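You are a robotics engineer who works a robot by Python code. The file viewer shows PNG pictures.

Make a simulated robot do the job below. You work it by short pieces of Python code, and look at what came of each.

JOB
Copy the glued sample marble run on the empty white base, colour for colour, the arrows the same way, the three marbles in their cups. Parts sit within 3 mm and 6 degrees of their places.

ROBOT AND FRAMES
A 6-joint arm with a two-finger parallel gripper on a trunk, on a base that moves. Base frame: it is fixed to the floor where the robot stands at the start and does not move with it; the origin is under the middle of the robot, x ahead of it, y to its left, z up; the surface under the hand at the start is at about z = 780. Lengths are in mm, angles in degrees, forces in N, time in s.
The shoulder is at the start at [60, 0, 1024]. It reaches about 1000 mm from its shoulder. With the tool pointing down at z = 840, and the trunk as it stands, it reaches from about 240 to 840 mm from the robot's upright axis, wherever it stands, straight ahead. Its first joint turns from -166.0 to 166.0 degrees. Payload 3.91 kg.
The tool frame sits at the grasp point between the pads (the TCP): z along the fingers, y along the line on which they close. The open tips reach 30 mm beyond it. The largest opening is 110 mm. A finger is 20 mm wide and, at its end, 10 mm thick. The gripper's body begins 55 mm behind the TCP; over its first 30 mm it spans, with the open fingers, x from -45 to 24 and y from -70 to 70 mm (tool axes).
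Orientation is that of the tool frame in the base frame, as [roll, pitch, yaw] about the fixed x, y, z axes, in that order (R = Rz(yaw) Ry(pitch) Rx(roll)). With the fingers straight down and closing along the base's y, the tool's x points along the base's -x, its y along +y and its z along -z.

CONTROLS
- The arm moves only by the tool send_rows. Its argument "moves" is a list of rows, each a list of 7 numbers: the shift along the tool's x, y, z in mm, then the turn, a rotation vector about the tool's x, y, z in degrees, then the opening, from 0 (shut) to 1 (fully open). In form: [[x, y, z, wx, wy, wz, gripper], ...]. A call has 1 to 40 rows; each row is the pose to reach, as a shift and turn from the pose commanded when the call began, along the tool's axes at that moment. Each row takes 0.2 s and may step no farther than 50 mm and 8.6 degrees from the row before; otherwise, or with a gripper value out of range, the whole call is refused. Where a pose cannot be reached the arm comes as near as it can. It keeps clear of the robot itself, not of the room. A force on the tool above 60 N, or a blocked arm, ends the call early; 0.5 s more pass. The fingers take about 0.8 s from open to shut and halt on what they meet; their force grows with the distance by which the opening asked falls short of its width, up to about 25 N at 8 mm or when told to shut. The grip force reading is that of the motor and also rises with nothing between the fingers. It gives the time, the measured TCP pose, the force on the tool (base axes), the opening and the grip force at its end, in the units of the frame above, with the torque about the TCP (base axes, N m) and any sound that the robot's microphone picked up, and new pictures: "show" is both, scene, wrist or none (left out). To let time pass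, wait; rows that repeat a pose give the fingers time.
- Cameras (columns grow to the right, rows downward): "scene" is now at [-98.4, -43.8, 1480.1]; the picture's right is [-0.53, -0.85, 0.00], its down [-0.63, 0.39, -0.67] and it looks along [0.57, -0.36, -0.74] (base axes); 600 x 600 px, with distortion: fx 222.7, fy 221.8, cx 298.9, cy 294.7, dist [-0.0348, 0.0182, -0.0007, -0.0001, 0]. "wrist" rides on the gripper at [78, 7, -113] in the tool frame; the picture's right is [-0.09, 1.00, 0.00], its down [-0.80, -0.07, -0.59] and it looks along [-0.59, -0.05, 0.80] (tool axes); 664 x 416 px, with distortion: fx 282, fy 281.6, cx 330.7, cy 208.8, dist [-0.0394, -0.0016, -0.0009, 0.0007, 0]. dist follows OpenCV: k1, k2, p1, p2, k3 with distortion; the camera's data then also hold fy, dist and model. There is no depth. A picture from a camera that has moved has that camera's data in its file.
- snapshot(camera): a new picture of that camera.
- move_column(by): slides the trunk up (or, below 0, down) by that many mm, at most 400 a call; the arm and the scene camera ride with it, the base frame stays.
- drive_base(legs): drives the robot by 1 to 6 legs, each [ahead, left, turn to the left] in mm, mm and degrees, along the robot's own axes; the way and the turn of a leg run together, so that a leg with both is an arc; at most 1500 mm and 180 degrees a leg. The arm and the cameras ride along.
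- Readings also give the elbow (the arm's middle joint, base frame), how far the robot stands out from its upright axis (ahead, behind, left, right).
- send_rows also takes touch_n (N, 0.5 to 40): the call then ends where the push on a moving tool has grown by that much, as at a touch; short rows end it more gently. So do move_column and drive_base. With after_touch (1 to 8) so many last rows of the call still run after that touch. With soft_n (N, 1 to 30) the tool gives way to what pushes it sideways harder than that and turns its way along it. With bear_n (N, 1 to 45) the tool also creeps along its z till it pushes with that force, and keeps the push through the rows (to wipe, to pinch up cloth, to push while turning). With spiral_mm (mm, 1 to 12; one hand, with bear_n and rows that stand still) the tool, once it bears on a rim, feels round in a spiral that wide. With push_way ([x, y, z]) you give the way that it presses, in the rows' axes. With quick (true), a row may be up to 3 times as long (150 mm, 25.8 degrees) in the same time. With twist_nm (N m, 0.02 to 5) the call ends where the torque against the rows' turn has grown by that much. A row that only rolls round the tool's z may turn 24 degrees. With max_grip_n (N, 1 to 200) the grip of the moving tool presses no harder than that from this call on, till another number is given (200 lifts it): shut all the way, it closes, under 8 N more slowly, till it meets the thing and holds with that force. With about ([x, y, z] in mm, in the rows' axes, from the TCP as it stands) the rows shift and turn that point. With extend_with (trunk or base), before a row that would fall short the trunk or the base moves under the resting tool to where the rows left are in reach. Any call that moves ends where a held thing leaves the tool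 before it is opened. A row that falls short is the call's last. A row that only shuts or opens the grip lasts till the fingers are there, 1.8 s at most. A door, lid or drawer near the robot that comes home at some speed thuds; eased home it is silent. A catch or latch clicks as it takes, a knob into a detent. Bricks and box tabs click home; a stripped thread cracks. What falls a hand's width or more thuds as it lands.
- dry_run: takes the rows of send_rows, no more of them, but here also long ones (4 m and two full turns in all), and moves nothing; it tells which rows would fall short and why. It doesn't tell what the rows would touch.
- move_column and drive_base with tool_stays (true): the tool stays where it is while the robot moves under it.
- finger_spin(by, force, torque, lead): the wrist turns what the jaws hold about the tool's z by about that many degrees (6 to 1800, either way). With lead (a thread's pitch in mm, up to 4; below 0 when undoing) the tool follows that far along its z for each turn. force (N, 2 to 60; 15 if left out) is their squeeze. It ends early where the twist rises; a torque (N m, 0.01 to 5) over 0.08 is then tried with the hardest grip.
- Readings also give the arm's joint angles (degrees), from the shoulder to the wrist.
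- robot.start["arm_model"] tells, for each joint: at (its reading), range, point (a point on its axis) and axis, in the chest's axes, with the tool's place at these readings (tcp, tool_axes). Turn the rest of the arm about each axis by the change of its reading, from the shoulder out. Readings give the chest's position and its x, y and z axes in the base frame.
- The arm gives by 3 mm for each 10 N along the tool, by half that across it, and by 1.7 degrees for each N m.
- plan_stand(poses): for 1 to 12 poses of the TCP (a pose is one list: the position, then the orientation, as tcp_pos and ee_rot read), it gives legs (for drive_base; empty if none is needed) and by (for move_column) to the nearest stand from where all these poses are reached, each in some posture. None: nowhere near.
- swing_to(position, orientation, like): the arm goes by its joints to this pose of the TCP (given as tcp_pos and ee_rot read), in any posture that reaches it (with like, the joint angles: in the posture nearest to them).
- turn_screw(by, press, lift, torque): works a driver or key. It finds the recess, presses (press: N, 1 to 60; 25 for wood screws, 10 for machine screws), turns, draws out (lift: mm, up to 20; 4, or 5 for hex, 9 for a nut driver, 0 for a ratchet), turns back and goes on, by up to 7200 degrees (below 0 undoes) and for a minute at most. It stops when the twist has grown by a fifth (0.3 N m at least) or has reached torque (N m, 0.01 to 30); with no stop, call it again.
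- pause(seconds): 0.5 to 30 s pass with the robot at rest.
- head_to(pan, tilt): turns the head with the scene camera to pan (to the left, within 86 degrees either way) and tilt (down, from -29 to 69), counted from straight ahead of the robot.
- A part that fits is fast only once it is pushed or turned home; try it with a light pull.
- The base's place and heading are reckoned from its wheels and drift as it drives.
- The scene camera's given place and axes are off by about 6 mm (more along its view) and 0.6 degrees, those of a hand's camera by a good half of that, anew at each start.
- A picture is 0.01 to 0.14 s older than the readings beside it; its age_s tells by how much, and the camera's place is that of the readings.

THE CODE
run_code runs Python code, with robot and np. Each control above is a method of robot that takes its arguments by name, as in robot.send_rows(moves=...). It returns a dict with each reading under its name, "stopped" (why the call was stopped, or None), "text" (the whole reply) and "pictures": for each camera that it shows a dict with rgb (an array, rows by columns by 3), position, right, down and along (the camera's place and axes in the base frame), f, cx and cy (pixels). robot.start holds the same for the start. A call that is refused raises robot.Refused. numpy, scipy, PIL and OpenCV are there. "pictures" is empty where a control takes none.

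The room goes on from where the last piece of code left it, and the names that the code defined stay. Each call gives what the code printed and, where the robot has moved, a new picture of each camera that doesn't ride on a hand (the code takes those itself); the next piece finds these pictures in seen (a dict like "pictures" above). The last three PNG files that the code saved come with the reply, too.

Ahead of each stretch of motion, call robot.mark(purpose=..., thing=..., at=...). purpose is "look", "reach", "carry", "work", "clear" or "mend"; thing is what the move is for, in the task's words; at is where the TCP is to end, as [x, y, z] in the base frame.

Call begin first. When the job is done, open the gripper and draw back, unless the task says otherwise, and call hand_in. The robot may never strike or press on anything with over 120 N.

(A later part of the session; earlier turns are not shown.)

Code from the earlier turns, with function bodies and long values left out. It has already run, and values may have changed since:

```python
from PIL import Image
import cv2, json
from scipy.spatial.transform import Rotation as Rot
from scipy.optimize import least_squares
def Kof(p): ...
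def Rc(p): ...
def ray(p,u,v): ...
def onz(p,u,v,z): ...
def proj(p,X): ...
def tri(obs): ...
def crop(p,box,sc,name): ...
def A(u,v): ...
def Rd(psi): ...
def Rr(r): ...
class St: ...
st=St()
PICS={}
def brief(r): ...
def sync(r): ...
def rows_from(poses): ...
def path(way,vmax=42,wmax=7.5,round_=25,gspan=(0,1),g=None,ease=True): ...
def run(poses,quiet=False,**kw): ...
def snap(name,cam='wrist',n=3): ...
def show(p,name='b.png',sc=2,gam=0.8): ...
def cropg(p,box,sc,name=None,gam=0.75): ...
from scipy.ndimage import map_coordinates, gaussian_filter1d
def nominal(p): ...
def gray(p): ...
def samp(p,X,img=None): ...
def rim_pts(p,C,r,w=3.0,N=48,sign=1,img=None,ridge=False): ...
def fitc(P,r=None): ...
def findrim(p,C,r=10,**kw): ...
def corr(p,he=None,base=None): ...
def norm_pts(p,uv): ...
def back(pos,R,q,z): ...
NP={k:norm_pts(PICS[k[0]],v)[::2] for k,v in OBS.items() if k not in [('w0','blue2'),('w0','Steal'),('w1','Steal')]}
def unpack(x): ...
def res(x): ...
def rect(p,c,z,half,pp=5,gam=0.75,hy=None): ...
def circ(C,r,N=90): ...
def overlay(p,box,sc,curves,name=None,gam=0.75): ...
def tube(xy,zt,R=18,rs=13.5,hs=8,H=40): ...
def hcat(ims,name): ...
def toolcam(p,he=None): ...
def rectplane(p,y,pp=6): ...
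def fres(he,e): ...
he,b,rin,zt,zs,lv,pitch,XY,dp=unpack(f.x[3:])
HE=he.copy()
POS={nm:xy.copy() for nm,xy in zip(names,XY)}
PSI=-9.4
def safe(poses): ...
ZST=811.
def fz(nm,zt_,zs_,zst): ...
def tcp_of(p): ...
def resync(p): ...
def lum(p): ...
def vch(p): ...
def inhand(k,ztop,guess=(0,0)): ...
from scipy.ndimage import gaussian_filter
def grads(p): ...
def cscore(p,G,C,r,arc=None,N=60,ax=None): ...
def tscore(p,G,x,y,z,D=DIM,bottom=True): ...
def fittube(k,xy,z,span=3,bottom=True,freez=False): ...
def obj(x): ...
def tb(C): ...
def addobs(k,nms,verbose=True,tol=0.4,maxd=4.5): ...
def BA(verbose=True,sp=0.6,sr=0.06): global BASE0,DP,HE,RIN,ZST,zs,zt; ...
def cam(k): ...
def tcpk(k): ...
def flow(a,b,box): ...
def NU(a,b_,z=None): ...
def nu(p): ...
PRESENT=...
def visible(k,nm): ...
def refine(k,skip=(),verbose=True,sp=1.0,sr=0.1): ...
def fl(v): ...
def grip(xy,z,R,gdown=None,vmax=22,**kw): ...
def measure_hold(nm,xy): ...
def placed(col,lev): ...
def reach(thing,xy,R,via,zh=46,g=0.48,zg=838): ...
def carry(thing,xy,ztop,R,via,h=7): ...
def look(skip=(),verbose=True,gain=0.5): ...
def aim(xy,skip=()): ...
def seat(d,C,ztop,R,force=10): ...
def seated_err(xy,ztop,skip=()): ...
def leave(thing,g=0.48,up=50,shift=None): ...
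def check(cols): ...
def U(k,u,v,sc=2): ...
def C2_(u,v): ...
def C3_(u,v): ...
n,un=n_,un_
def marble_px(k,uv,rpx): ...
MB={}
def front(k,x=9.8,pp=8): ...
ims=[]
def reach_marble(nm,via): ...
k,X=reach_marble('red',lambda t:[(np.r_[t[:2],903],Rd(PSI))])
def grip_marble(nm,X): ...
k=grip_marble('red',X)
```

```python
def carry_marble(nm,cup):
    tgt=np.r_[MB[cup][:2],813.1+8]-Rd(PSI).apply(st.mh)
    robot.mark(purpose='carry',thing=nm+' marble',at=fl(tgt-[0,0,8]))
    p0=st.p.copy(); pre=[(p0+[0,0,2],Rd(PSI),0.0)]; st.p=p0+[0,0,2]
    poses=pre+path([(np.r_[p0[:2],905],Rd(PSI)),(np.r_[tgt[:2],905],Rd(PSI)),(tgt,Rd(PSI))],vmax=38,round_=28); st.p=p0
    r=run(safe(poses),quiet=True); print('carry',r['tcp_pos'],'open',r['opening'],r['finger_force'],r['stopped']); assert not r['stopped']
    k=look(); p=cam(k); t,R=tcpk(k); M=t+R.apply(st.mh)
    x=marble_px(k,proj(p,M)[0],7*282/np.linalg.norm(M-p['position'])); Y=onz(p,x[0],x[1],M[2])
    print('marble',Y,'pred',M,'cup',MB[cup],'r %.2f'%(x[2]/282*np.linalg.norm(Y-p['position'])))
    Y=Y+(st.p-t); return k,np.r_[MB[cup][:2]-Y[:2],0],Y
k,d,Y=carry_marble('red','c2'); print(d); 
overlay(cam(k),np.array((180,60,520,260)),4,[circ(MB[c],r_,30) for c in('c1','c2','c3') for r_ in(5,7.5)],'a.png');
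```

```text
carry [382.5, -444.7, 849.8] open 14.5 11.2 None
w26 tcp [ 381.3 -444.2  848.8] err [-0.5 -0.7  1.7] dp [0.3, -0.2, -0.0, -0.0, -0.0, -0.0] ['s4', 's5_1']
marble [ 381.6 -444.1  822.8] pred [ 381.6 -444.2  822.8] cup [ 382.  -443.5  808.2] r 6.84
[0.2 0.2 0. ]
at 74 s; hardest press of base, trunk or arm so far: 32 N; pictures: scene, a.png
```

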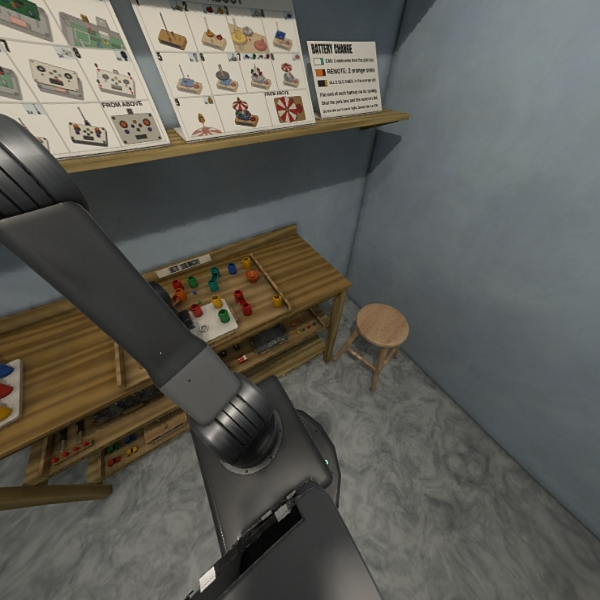

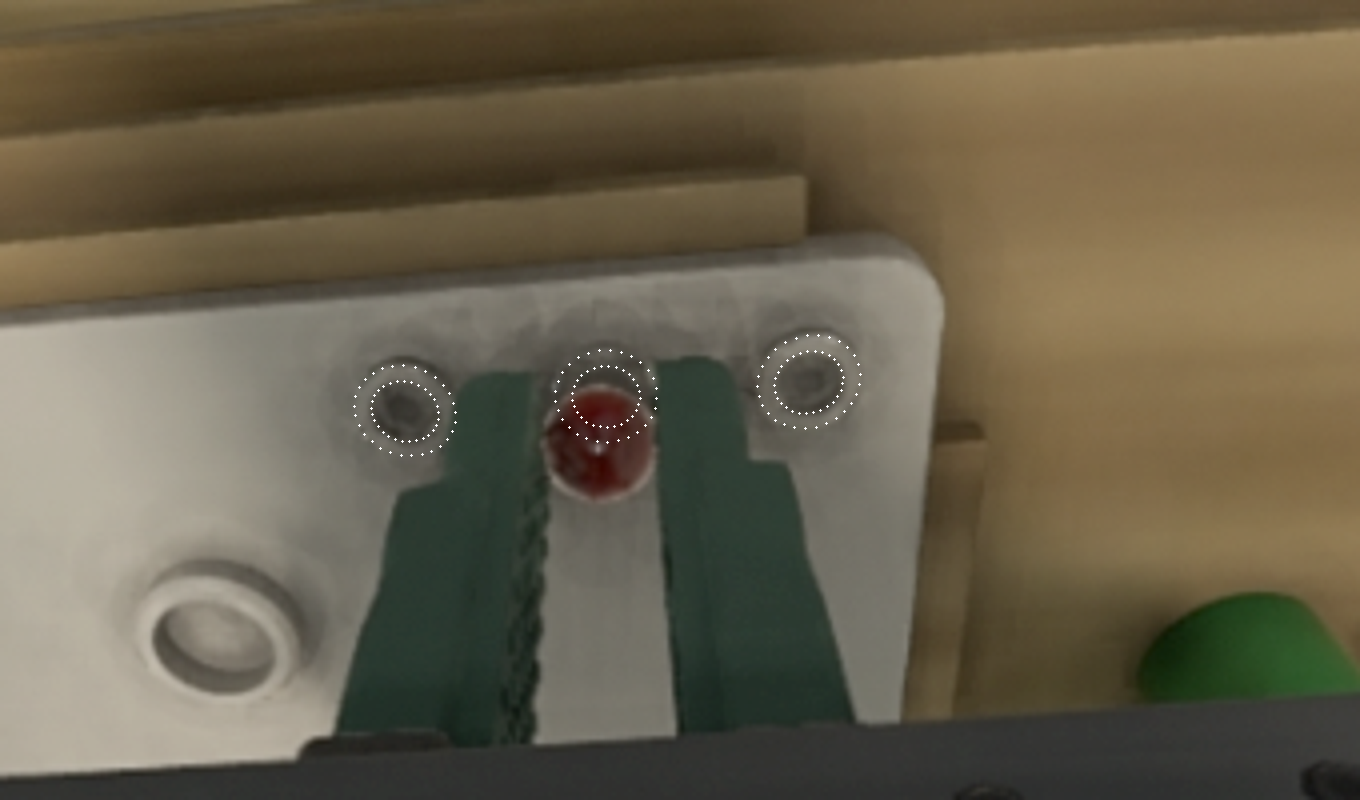

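```python
def set_marble(nm,d,Y):
    trav=Y[2]-813.1; p0=st.p+d; zexp=st.p[2]-trav
    r=run([(p0-[0,0,z],Rd(PSI),0.0) for z in [3]+list(np.arange(5.5,trav+3.6,1.5))],quiet=True,touch_n=2.5)
    if r['stopped']: st.p=np.r_[p0[:2],0.5*(zexp+r['tcp_pos'][2])]; st.R=Rd(PSI)
    print('set',r['tcp_pos'],'exp %.1f'%zexp,r['wrist_force'],r['stopped'] and r['stopped'][:40]); assert abs(r['tcp_pos'][2]-zexp)<2.6
    leave(nm+' marble',g=0.185,up=30)
    k=look(); p=cam(k); M=np.r_[MB[{'red':'c2','green':'c1','blue':'c3'}[nm]][:2],813.1]
    x=marble_px(k,proj(p,M)[0],7*282/np.linalg.norm(M-p['position'])); print(' marble off cup',onz(p,x[0],x[1],813.1)-M); return k
k=set_marble('red',d,Y); cropg(PICS[k],(220,80,460,250),5,'a.png',gam=.7)
k,X=reach_marble('green',lambda t:[(np.r_[st.p[:2],905],Rd(PSI)),(np.r_[t[:2],905],Rd(PSI))]); show(PICS[k])
```

```text
set [382.2, -442.8, 841.6] exp 839.2 [-1.0, 0.0, 1.9] stopped in row 4: the force on the tool 
leave [383.2, -442.4, 871.1] 20.8 None
w27 tcp [ 382.1 -442.3  870.9] err [0.3 1.3 0.5] dp [0.2, -1.9, -0.8, -0.0, -0.0, -0.1] ['redF', 's4', 's5_1']
 marble off cup [ 0.8 -0.3  0. ]
reach [545.6, -561.2, 859.8] [-179.9, 0.2, 170.5] 26.5 None
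w28 tcp [ 543.9 -561.1  860.7] err [-0.7 -1.2  1.1] dp [-0.1, 0.8, -1.1, 0.0, -0.0, 0.0] ['orA', 's1_1', 's3_1']
marble [ 544.2 -559.6  801.6] map [ 544.6 -559.9  801.6] r 7.01
at 80 s; hardest press of base, trunk or arm so far: 32 N; pictures: scene, a.png, b.png
```

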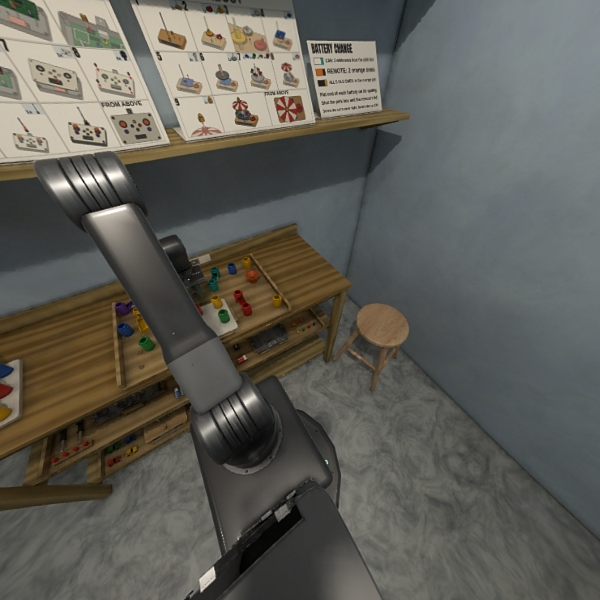

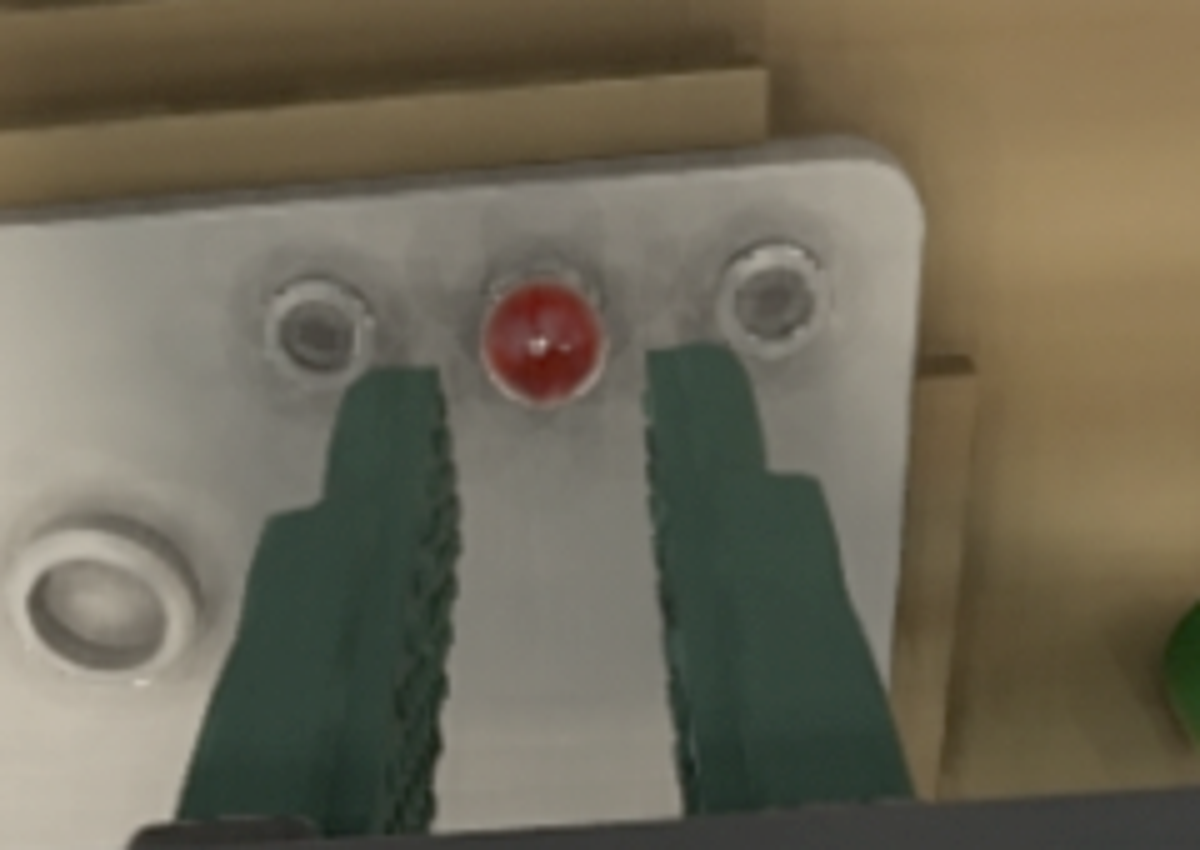

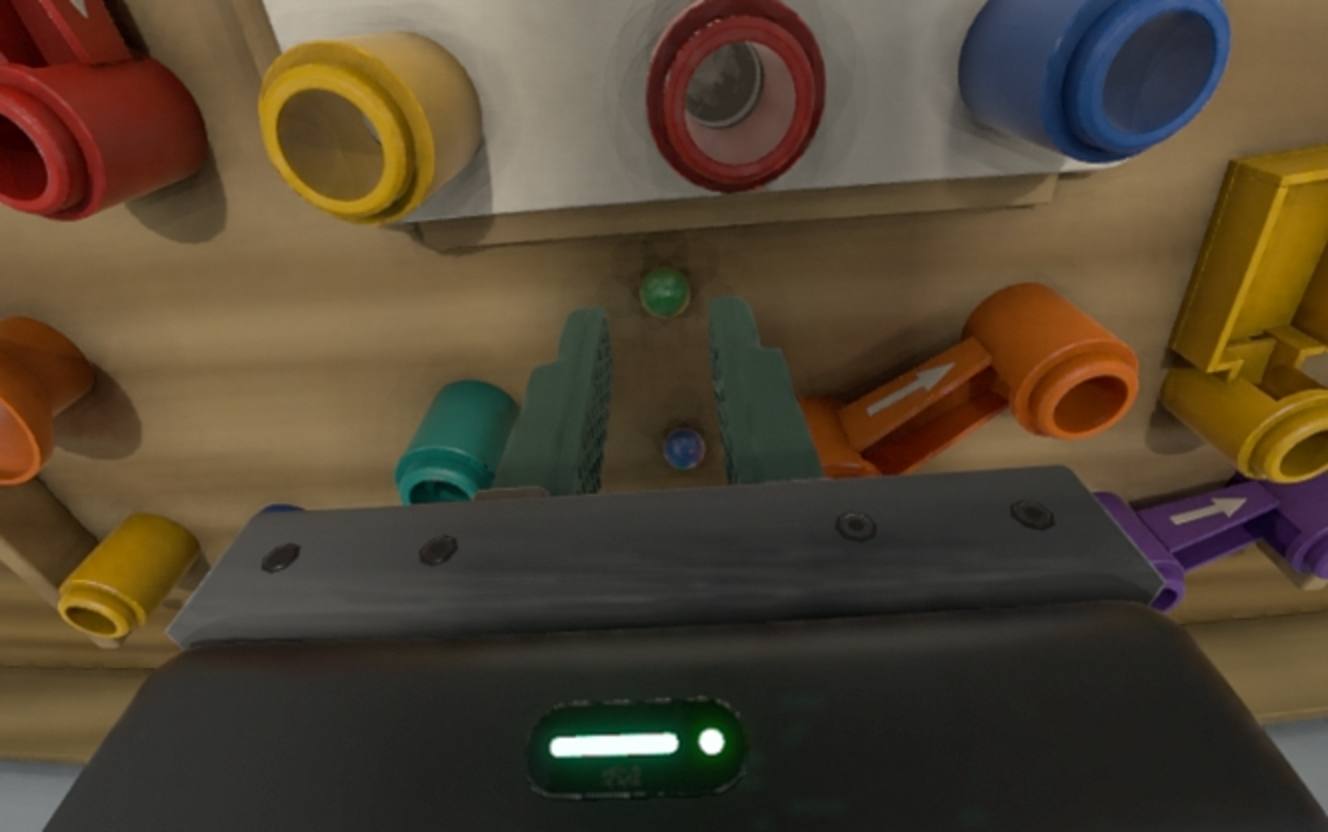

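```python
k=grip_marble('green',X); assert 13<st.r['opening']<15.5
k,d,Y=carry_marble('green','c1'); print(d); assert np.linalg.norm(d)<3 and st.r['opening']>13
Y[2]-=0.5
k=set_marble('green',d,Y); cropg(PICS[k],(200,80,440,250),5,'a.png',gam=.7)
k,X=reach_marble('blue',lambda t:[(np.r_[st.p[:2],905],Rd(PSI)),(np.r_[t[:2],905],Rd(PSI))]); show(PICS[k])
print(nu(POS['orB']),nu(X),nu(POS['tealN']))
```

```text
grip [546.2, -560.4, 829.6] open 15.0 F [0.6, 0.5, 1.7] None
w29 tcp [ 545.5 -560.7  829.9] err [ 1.3 -1.1  1.8] dp [-0.2, -0.1, -0.2, 0.2, -0.1, 0.0] ['orA', 's1_1', 's3_1']
marble in hand [-0.   0.2 28.6] r 7.07 11.1
carry [388.0, -412.9, 846.9] open 15.0 11.1 None
w30 tcp [ 386.4 -413.1  847.7] err [-0.7  1.2 -2. ] dp [1.1, -0.2, -0.2, -0.1, -0.0, -0.2] ['redF', 's4', 's5_1']
marble [ 386.7 -413.1  819.1] pred [ 386.4 -413.   819.1] cup [ 387.1 -414.1  808.1] r 6.53
[ 0.1 -0.4  0. ]
set [387.8, -413.2, 844.1] exp 842.2 [0.3, 0.1, -0.3] stopped in row 3: the force on the tool 
leave [388.9, -413.5, 874.5] 20.3 None
w31 tcp [ 388.1 -413.   875.1] err [1.3 1.  2. ] dp [1.4, -0.6, -0.2, -0.1, -0.1, -0.1] ['redF', 's4', 's5_1']
 marble off cup [0.6 0.3 0. ]
reach [611.1, -570.3, 861.9] [-179.8, 0.0, 170.6] 26.2 None
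w32 tcp [ 611.5 -570.5  862.5] err [ 1.4 -1.4  2.4] dp [-0.1, -1.0, -1.1, -0.0, -0.1, -0.1] ['blue3', 'orA', 'orB', 'purB', 'tealN']
marble [ 610.1 -568.3  802.1] map [ 610.1 -569.1  802.1] r 7.50
[ 697.4 -410.3] [ 694.8 -461.5] [ 679.1 -541.8]
at 91 s; hardest press of base, trunk or arm so far: 32 N; pictures: scene, a.png, b.png
```

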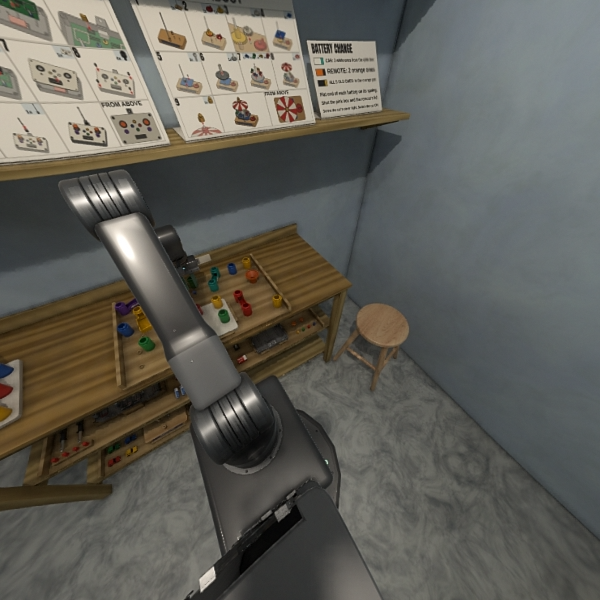

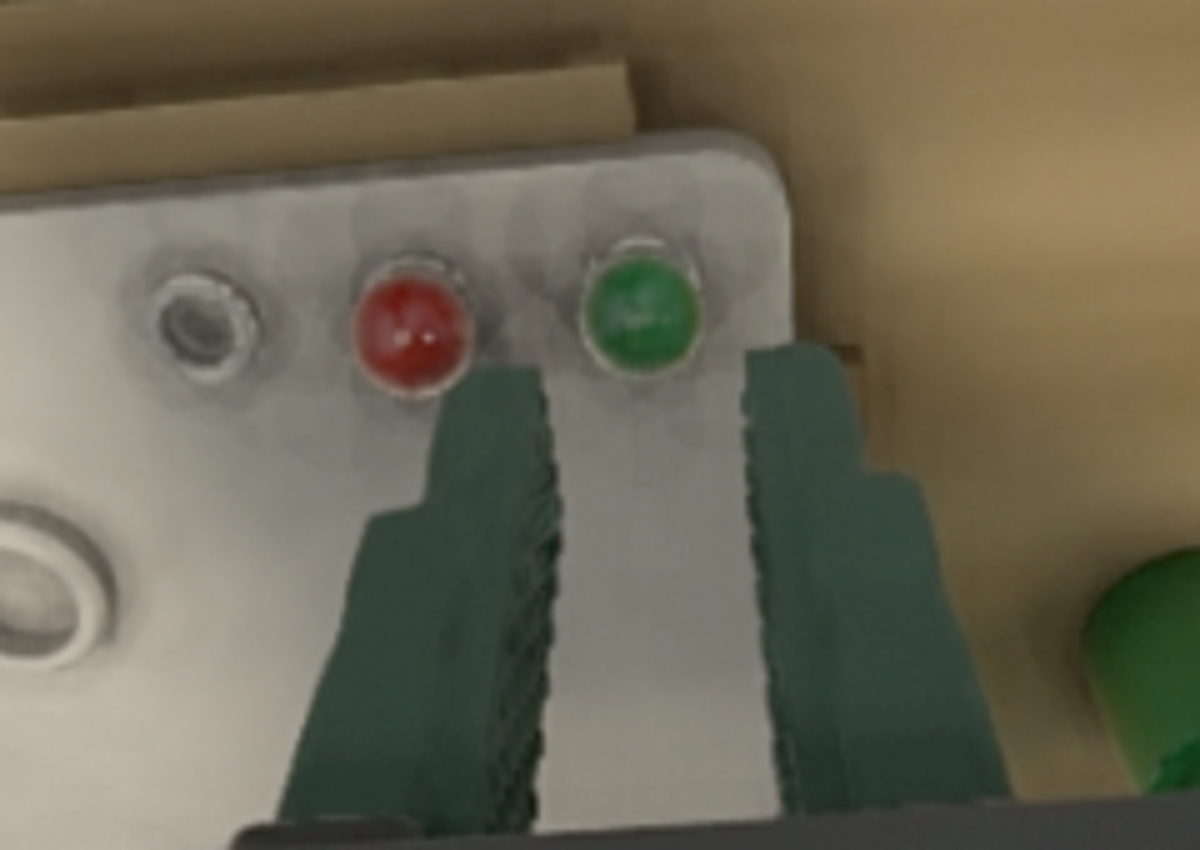

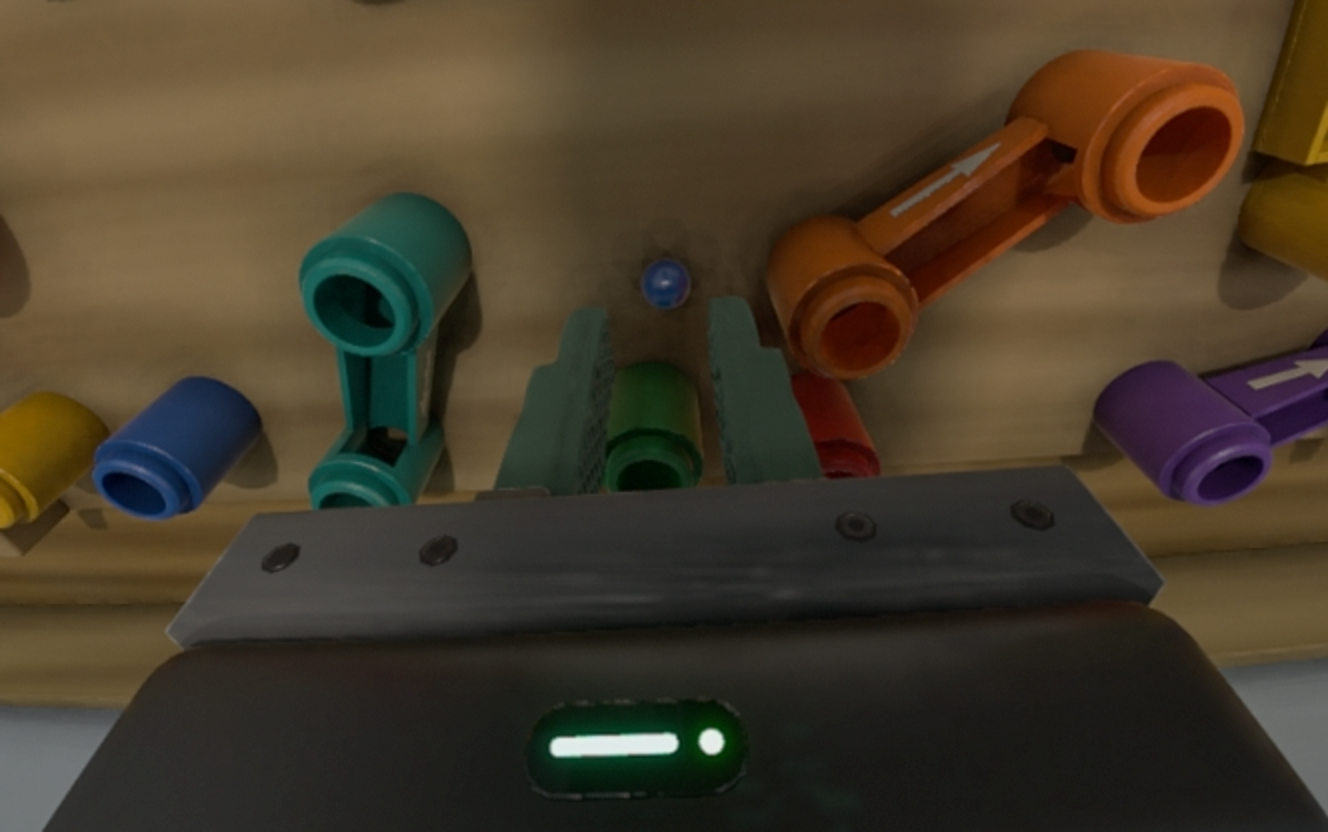

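```python
st.p[2]+=0.8
k=grip_marble('blue',np.r_[X[:2]-0.3*n[:2]*1,X[2]]); assert 13<st.r['opening']<15.5
k,d,Y=carry_marble('blue','c3'); print(d); assert np.linalg.norm(d)<3 and st.r['opening']>13
Y[2]-=0.8
k=set_marble('blue',d,Y); cropg(PICS[k],(260,80,500,250),5,'a.png',gam=.7);
```

```text
grip [611.3, -570.9, 825.6] open 14.7 F [0.0, 0.8, -0.5] None
w33 tcp [ 610.1 -570.1  826.1] err [ 0.4 -1.9 -2. ] dp [0.0, 0.1, 0.4, -0.0, -0.1, -0.1] ['blue3', 'orB', 'tealN']
marble in hand [-0.2  0.4 24.8] r 6.64 11.1
carry [377.6, -471.3, 842.2] open 14.7 11.3 None
w34 tcp [ 376.9 -471.2  843.6] err [ 0.1  2.2 -2.3] dp [-0.0, -0.1, -0.2, -0.0, -0.0, 0.0] ['redN']
marble [ 377.9 -471.5  818.8] pred [ 377.1 -470.9  818.8] cup [ 377.  -473.1  808.2] r 6.58
[-0.9 -0.4  0. ]
set [376.1, -473.4, 840.2] exp 838.7 [0.1, -0.5, 1.7] stopped in row 3: the force on the tool 
leave [377.0, -471.8, 871.1] 21.0 None
w35 tcp [ 376.1 -473.5  871.6] err [ 0.1 -0.8  2.1] dp [0.6, -1.6, -0.2, 0.0, -0.0, 0.0] ['redN', 's5_1']
 marble off cup [1.1 0.5 0. ]
at 99 s; hardest press of base, trunk or arm so far: 32 N; pictures: scene, a.png
```

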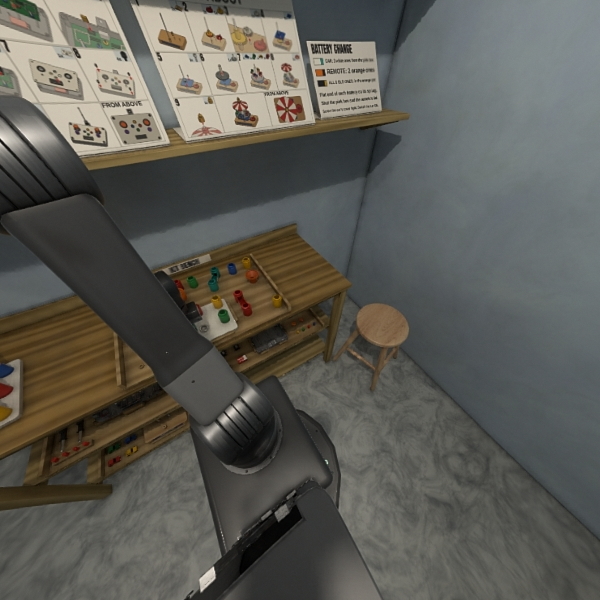

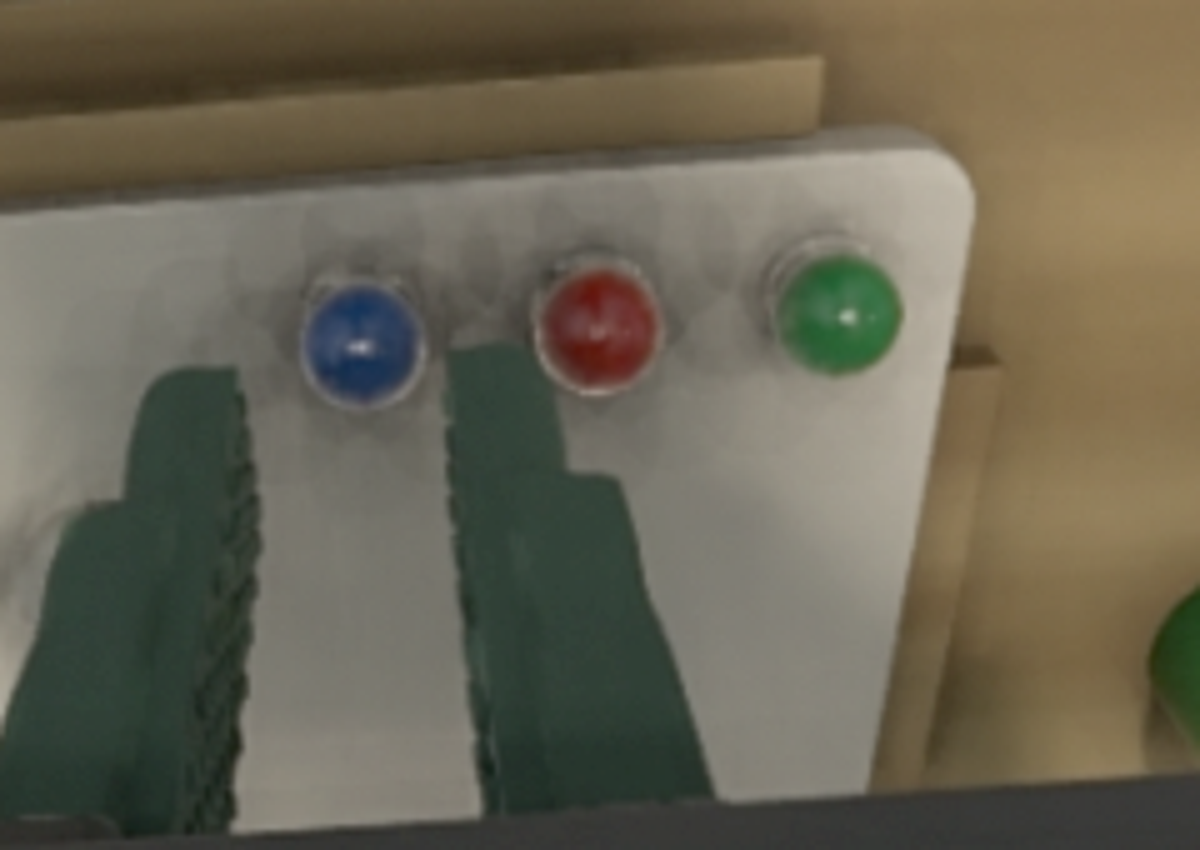

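```python
Rf=Rd(-2.4)
k=reach('yellow finish piece',POS['fin'],Rf,lambda t:[(np.r_[st.p[:2],903],Rd(PSI)),(t+[0,0,17],Rf)])
C,s=fittube(k,POS['fin'],zt,bottom=False); print(C,s,POS['fin'])
def fintray(C,hd):
    a=np.array([np.cos(np.radians(hd)),np.sin(np.radians(hd)),0]); b_=np.array([-a[1],a[0],0]); z=C[2]-47.5+20.5
    cs=[np.r_[C[:2],z]+a*i+b_*j for i,j in[(19,-22),(85,-22),(85,22),(19,22)]]
    return [np.linspace(cs[i],cs[i+1],25) for i in range(3)]
overlay(cam(k),np.array((200,0,480,250)),4,tb(C)[:3]+fintray(C,177.6),'a.png'); show(PICS[k])
```

```text
reach [629.8, -363.9, 887.0] [-179.8, 0.4, 177.6] 55.8 None
w36 tcp [ 628.5 -363.9  888.1] err [-3.2  0.3  1.8] dp [0.6, -1.4, -0.1, -0.0, -0.1, -0.2] ['blue1', 'fin', 'green2', 'orA', 'orB', 'red1']
[ 631.9 -364.2  840.2] 3.813406674068318 [ 631.7 -364.2]
at 101 s; hardest press of base, trunk or arm so far: 32 N; pictures: scene, a.png, b.png
```

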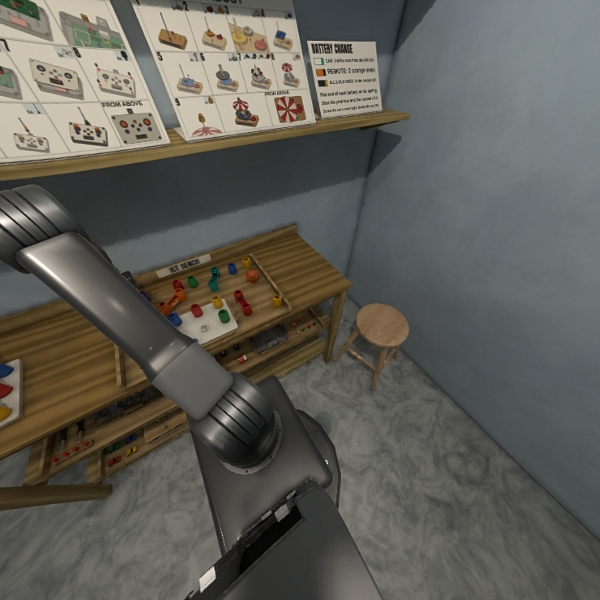

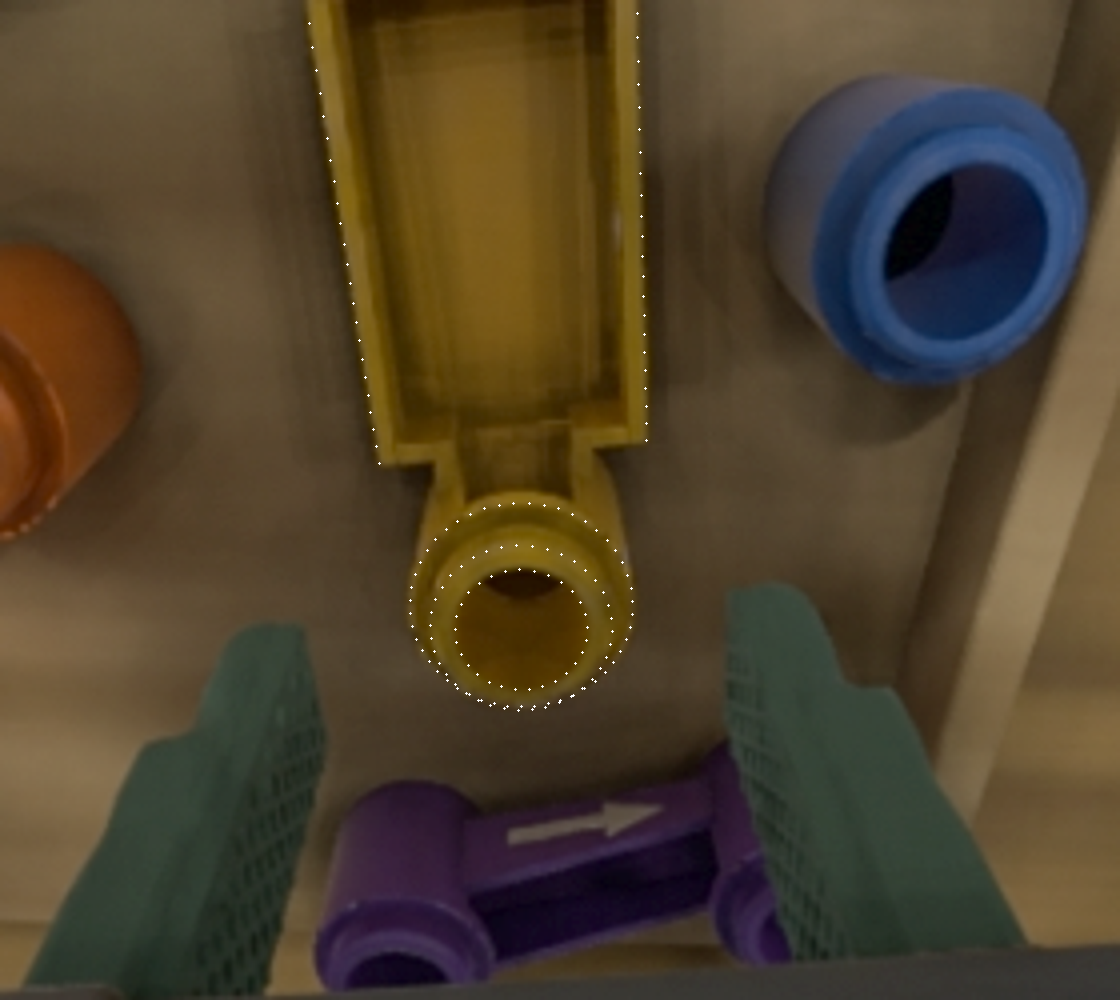

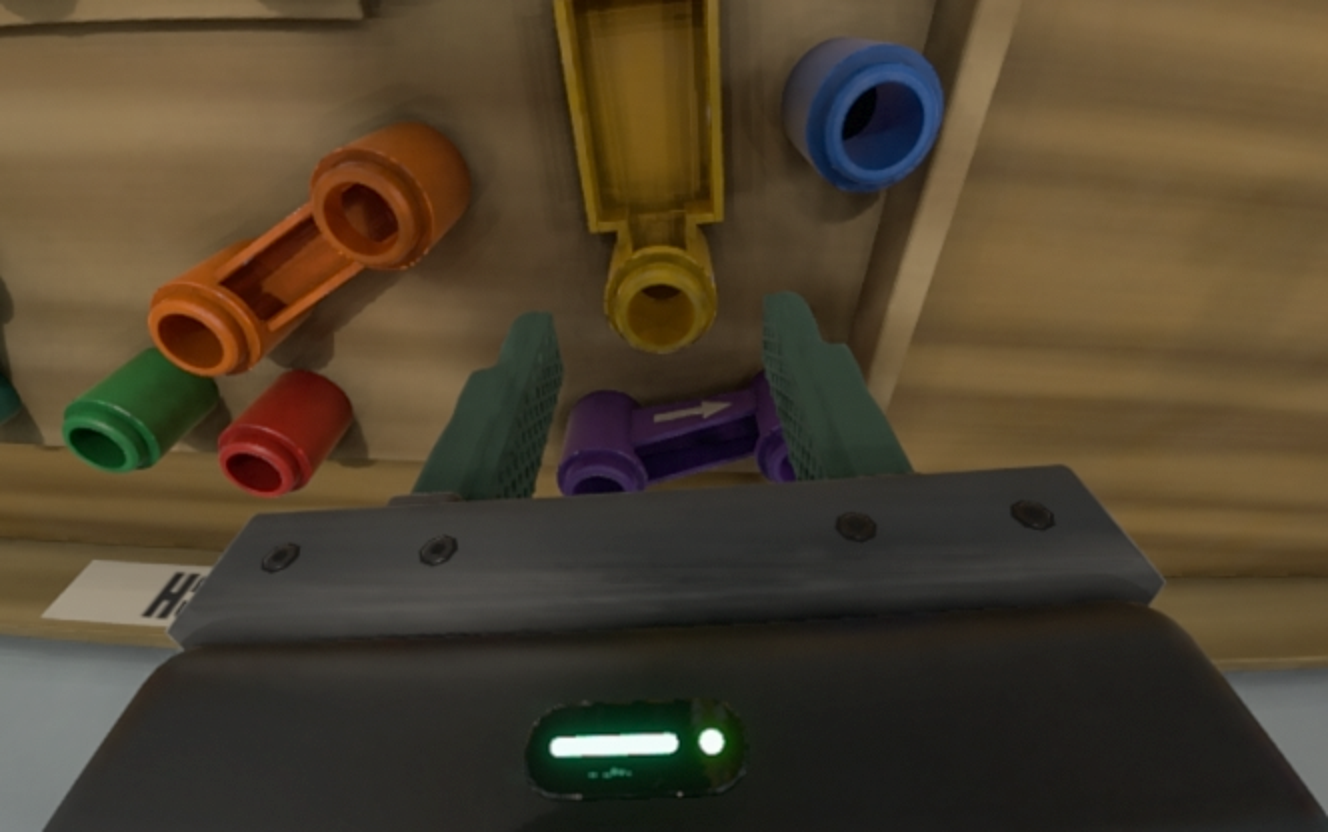

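```python
def lscore(p,G,A_,B_,N=30):
    X=np.linspace(A_,B_,N); uv=proj(p,X); ok=(uv[:,0]>1)&(uv[:,0]<662)&(uv[:,1]>1)&(uv[:,1]<414)
    tn=np.gradient(uv,axis=0); tn/=np.linalg.norm(tn,axis=1)[:,None]
    gx=np.stack([map_coordinates(G[0][...,c],uv.T[::-1],order=1,mode='nearest') for c in range(3)],-1); gy=np.stack([map_coordinates(G[1][...,c],uv.T[::-1],order=1,mode='nearest') for c in range(3)],-1)
    g=np.sqrt(np.linalg.norm(gx*tn[:,1:2]-gy*tn[:,0:1],axis=1)); return g[ok].mean() if ok.any() else 0
def finhead(k,C,hd0):
    p=cam(k); G=grads(k); hs=np.arange(hd0-6,hd0+6,.1)
    sc=[sum(lscore(p,G,L[0],L[-1]) for L in fintray(C,h)[::2]) for h in hs]; return hs[int(np.argmax(sc))]
def measure_hold(nm,xy,bottom=True):
    PRESENT.discard(nm); k=look(); t,R=tcpk(k)
    C,s=fittube(k,0.5*(np.array(xy[:2])+t[:2]),zt,bottom=bottom); st.hold=R.inv().apply(C-t); print('hold',st.hold,'score %.2f'%s); return k,C
grip(C,837.5,Rf,gdown=0.45,max_grip_n=200)
k,C=measure_hold('fin',C,bottom=False); hd=finhead(k,C,177.6); print(hd,tcpk(k)[1].as_euler('xyz',degrees=True),st.r['finger_force'])
overlay(cam(k),np.array((200,0,480,250)),4,tb(C)[:3]+fintray(C,hd),'a.png');
row=POS['s1']-POS['s3']; HD=np.degrees(np.arctan2(row[1],row[0])); print(HD)
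```

```text
grip [634.0, -364.6, 836.1] open 34.1 F [-0.5, -0.4, 1.8] None
w37 tcp [ 631.7 -365.9  836.3] err [-0.2 -1.7 -1.2] dp [-0.6, -0.5, -0.6, 0.0, 0.1, -0.1] ['blue1', 'orA', 'orB']
hold [-0.1 -0.  -3.9] score 3.01
176.6999999999997 [-179.7    0.1  177.5] 24.7
80.2269833460788
at 103 s; hardest press of base, trunk or arm so far: 32 N; pictures: scene, a.png
```

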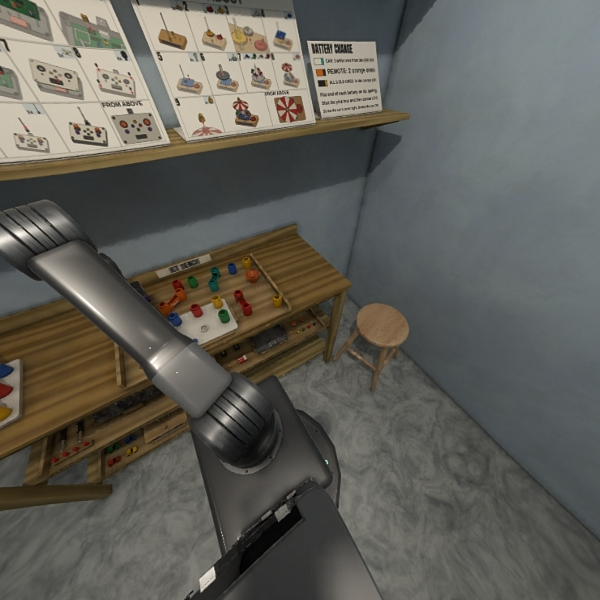

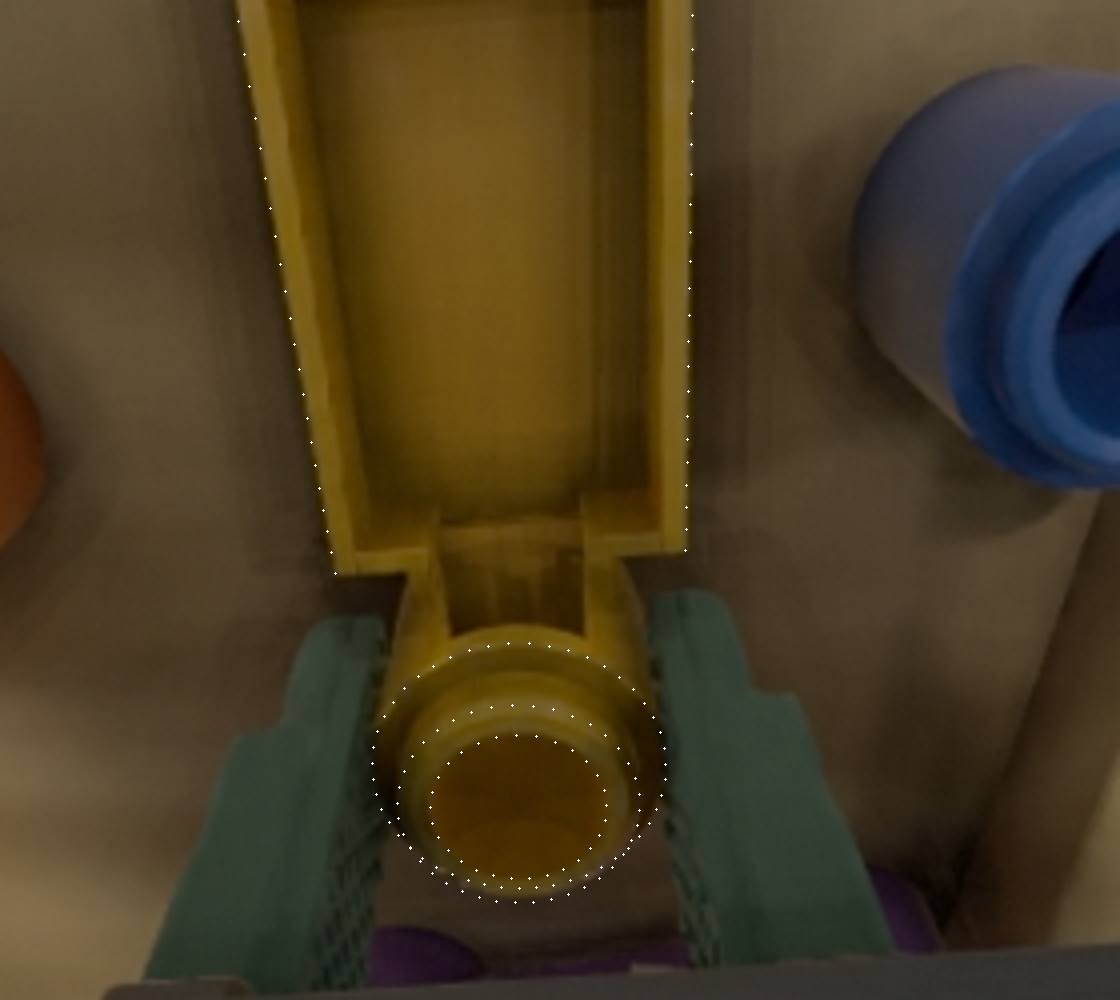

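```python
Rp=Rd(HD+0.8-180)
carry('yellow finish piece',POS['s4'],ZST,Rp,lambda t:[(st.p+[0,0,78],Rf),(t+[0,0,52],Rp)])
def aim(xy,skip=(),bottom=True):
    k=look(skip=skip); t,R=tcpk(k); C=t+R.apply(st.hold); C2,s=fittube(k,C[:2],C[2],span=1.5,bottom=bottom)
    C3=0.5*(C+C2)+(st.p-t); st.C2=C2
    print('held top',C,'fit',C2,'target',xy,'rot',R.as_euler('xyz',degrees=True)); return k,np.r_[np.array(xy)-C3[:2],0],C3
k,d,C=aim(POS['s4'],skip=('s4',),bottom=False); print(d,finhead(k,st.C2,HD))
overlay(cam(k),np.array((0,0,664,300)),2.2,tb(st.C2)[:3]+fintray(st.C2,HD)+[circ(np.r_[POS[a],ZST+40],10.3,30) for a in('s1_1','s2_1','s3_1','s5_1')],'a.png');
```

```text
carry [411.2, -519.9, 862.4] open 34.1 None
w38 tcp [ 410.  -520.6  863. ] err [ 0.3 -1.5  0.8] dp [-0.6, 0.6, 0.1, -0.0, -0.0, 0.0] ['tealN']
held top [ 410.  -520.7  866.9] fit [ 410.3 -520.5  866.9] target [ 409.7 -519.2] rot [-179.8    0.5   80.8]
[-0.3  0.6  0. ] 80.12698334607846
at 107 s; hardest press of base, trunk or arm so far: 32 N; pictures: scene, a.png
```

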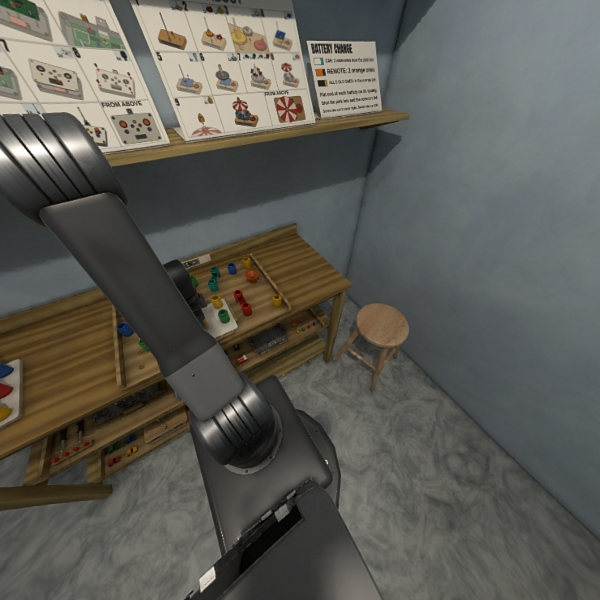

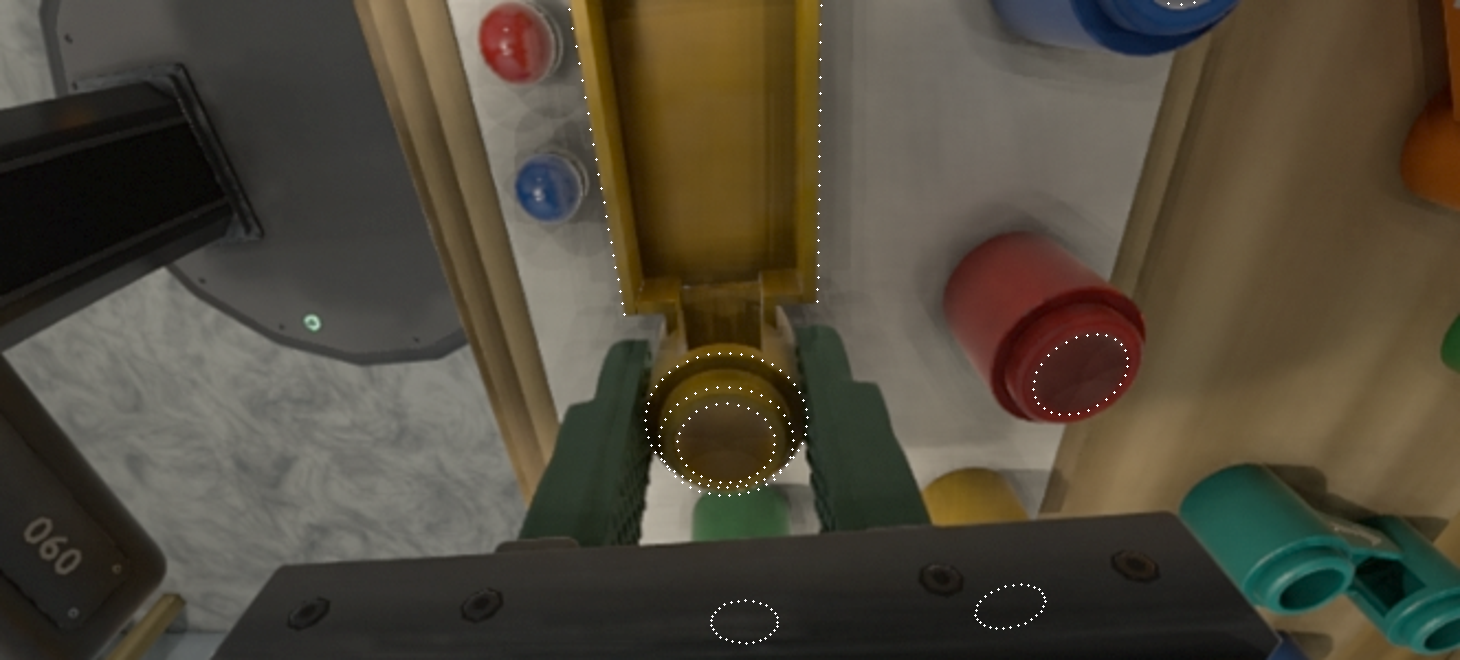

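```python
import io,contextlib
# marble centres in their cups, from several views
for nm,cup in dict(red='c2',green='c1',blue='c3').items():
    obs=[]
    for kk in('w35','w38','w31'):
        if kk=='w31' and nm=='blue': continue
        p=cam(kk); M=np.r_[MB[cup][:2],814.]; uv=proj(p,M)[0]
        if uv[1]<15: continue
        x=marble_px(kk,uv,7*282/np.linalg.norm(M-p['position'])); obs.append((p,x[0],x[1]))
    X,e=tri(obs); print(nm,X,X-MB[cup],e)
ZM=814.3
def refine(k,skip=(),verbose=True,sp=1.0,sr=0.1):
    DP.pop(k,None)
    nms=[a for a in sorted(PRESENT) if a not in skip and visible(k,a)]
    with contextlib.redirect_stdout(io.StringIO()): addobs(k,nms,tol=0.2,maxd=5)
    use=[a for a in nms if (k,a) in NP]; pts={}
    p=cam(k)
    for a in nms:
        if a in use or len(a)==2: continue
        z=fz(a,zt,zs,ZST); C,s=fittube(k,POS[a],z,span=3.75,bottom=False)
        s0=np.median([tscore(p,grads(k),C[0]+2.5*np.cos(t),C[1]+2.5*np.sin(t),z,bottom=False) for t in np.arange(6)*1.047])
        if s>1.22*s0 and np.linalg.norm(C[:2]-POS[a])<4 and not hidden(k,np.r_[POS[a],z]): pts[a]=(np.r_[POS[a],z],norm_pts(p,proj(p,C)))
    for cup in('c1','c2','c3'):
        M=np.r_[MB[cup][:2],ZM]
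        if (M-p['position'])@p['along']<40: continue
        uv=proj(p,M)[0]; rp=7*282/np.linalg.norm(M-p['position'])
        if not(15<uv[0]<650 and 15<uv[1]<225) or hidden(k,M): continue
        x=marble_px(k,uv,rp); col=p['rgb'][int(x[1])-2:int(x[1])+3,int(x[0])-2:int(x[0])+3].reshape(-1,3).mean(0)
        if abs(x[2]/rp-1)<0.1 and col.argmax()==dict(c1=1,c2=0,c3=2)[cup] and np.hypot(*(x[:2]-uv))<6: pts[cup]=(M,norm_pts(p,[x[:2]]))
    pos0,R0_=np.array(PICS[k]['position'],float),Rc(PICS[k])
    def rs(d):
        h=HE+d; pos=pos0+R0_@h[:3]; R=R0_@Rot.from_rotvec(h[3:],degrees=True).as_matrix(); out=[d/[sp,sp,sp,sr,sr,sr]]
        for a in use:
            P,t=back(pos,R,NP[k,a],fz(a,zt,zs,ZST)); out.append((np.hypot(*(P[:,:2]-POS[a]).T)-10.4)/t*282/1.5)
        for a,(X,q) in pts.items():
            P,t=back(pos,R,q,X[2]); out.append((P[0,:2]-X[:2])/t[0]*282/0.7)
        return np.concatenate(out)
    f=least_squares(rs,np.zeros(6),loss='soft_l1'); DP[k]=f.x; ds={}
    for a in use:
        P,t=back(cam(k)['position'],Rc(cam(k)),NP[k,a],fz(a,zt,zs,ZST)); c,rr,e=fitc(P); ds[a]=np.round(c-POS[a],1).tolist()
    for a,(X,q) in pts.items():
        P,t=back(cam(k)['position'],Rc(cam(k)),q,X[2]); ds[a+'*']=np.round(P[0,:2]-X[:2],1).tolist()
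    if verbose: print(k,'dp',np.round(f.x,2).tolist(),'tcp',tcpk(k)[0],'read',PICS[k]['tcp'],ds)
    return ds
def hidden(k,X):
    """behind a finger or the held part?"""
    p=cam(k); uv=proj(p,X)[0]; w=PICS[k].setdefault('open',st.r['opening']); tc=toolcam(p)
    polys=[]
    for s_ in(-1,1):
        P=np.array([[x,s_*(w/2+y),z] for x in(-12,12) for y in(-3,19) for z in(-50,34)]); polys.append(cv2.convexHull(proj(tc,P).astype(np.float32)))
    if st.g==0:
        P=np.array([[x,y,z] for x in(-22,22) for y in(-20,20) for z in(-12,48)]); polys.append(cv2.convexHull(proj(tc,P).astype(np.float32)))
    return any(cv2.pointPolygonTest(h,(float(uv[0]),float(uv[1])),True)>-6 for h in polys)
t_old=tcpk(k)[0]; refine(k,skip=('s4',)); dt=tcpk(k)[0]-t_old; print(dt)
```

```text
red [ 382.4 -443.1  815.1] [0.3 0.4 7. ] [array([-0.8, -0.3]), array([-0.5,  0.4]), array([1. , 0.6])]
green [ 386.1 -413.3  818.1] [-1.   0.7 10.1] [array([ 0. , -0.8]), array([0. , 0.8])]
blue [ 377.3 -472.6  815. ] [0.3 0.5 6.8] [array([-0.3,  0.1]), array([-0.2, -0.4])]
w38 dp [-0.71, 0.91, 0.25, -0.02, 0.01, -0.02] tcp [ 409.9 -520.9  863. ] read [ 411.2 -519.9  862.4] {'tealN': [-0.0, -0.1], 's2_1*': [0.1, 0.1], 'c2*': [0.2, 0.1], 'c3*': [-0.1, -0.2]}
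[-0.1 -0.3  0. ]
at 107 s; hardest press of base, trunk or arm so far: 32 N; pictures: none, as the robot has not moved
```

```python
ZM=814.8
d=d-0.5*dt*[1,1,0]
gap=seat(d,C,ZST,Rp)
def seated_err(xy,ztop,skip=(),bottom=True):
    k=look(skip=skip,gain=0.0); t,R=tcpk(k); C=t+R.apply(st.hold); C2,s=fittube(k,C[:2],C[2],span=1.5,bottom=bottom); st.C2=C2
    e=0.5*(C+C2)[:2]-xy; print('  seated: off',e,'top %.1f vs %.1f'%(C[2],ztop+40)); return e,C[2]-ztop-40
e,dz=seated_err(POS['s4'],ZST,skip=('s4',),bottom=False); print(finhead(st.k,st.C2,HD)); show(PICS[st.k])
```

```text
seat [410.7, -520.2, 847.8] expected z 847.7 gap 0.1 F [0.8, -0.5, 1.2] M [-0.06, 0.03, -0.01] stopped in row 7: the force on the tool  []
w39 tcp [ 409.2 -519.9  847.7] err [-0.5 -0.8 -0. ] dp [0.1, 1.6, 0.8, -0.0, 0.1, -0.1] {'tealN': [-0.1, -0.1], 's2_1*': [0.1, -0.1], 'c2*': [0.0, 0.1], 'c3*': [0.0, 0.3]}
  seated: off [-0.5 -0.4] top 851.7 vs 851.6
80.12698334607846
at 109 s; hardest press of base, trunk or arm so far: 32 N; pictures: scene, b.png
```

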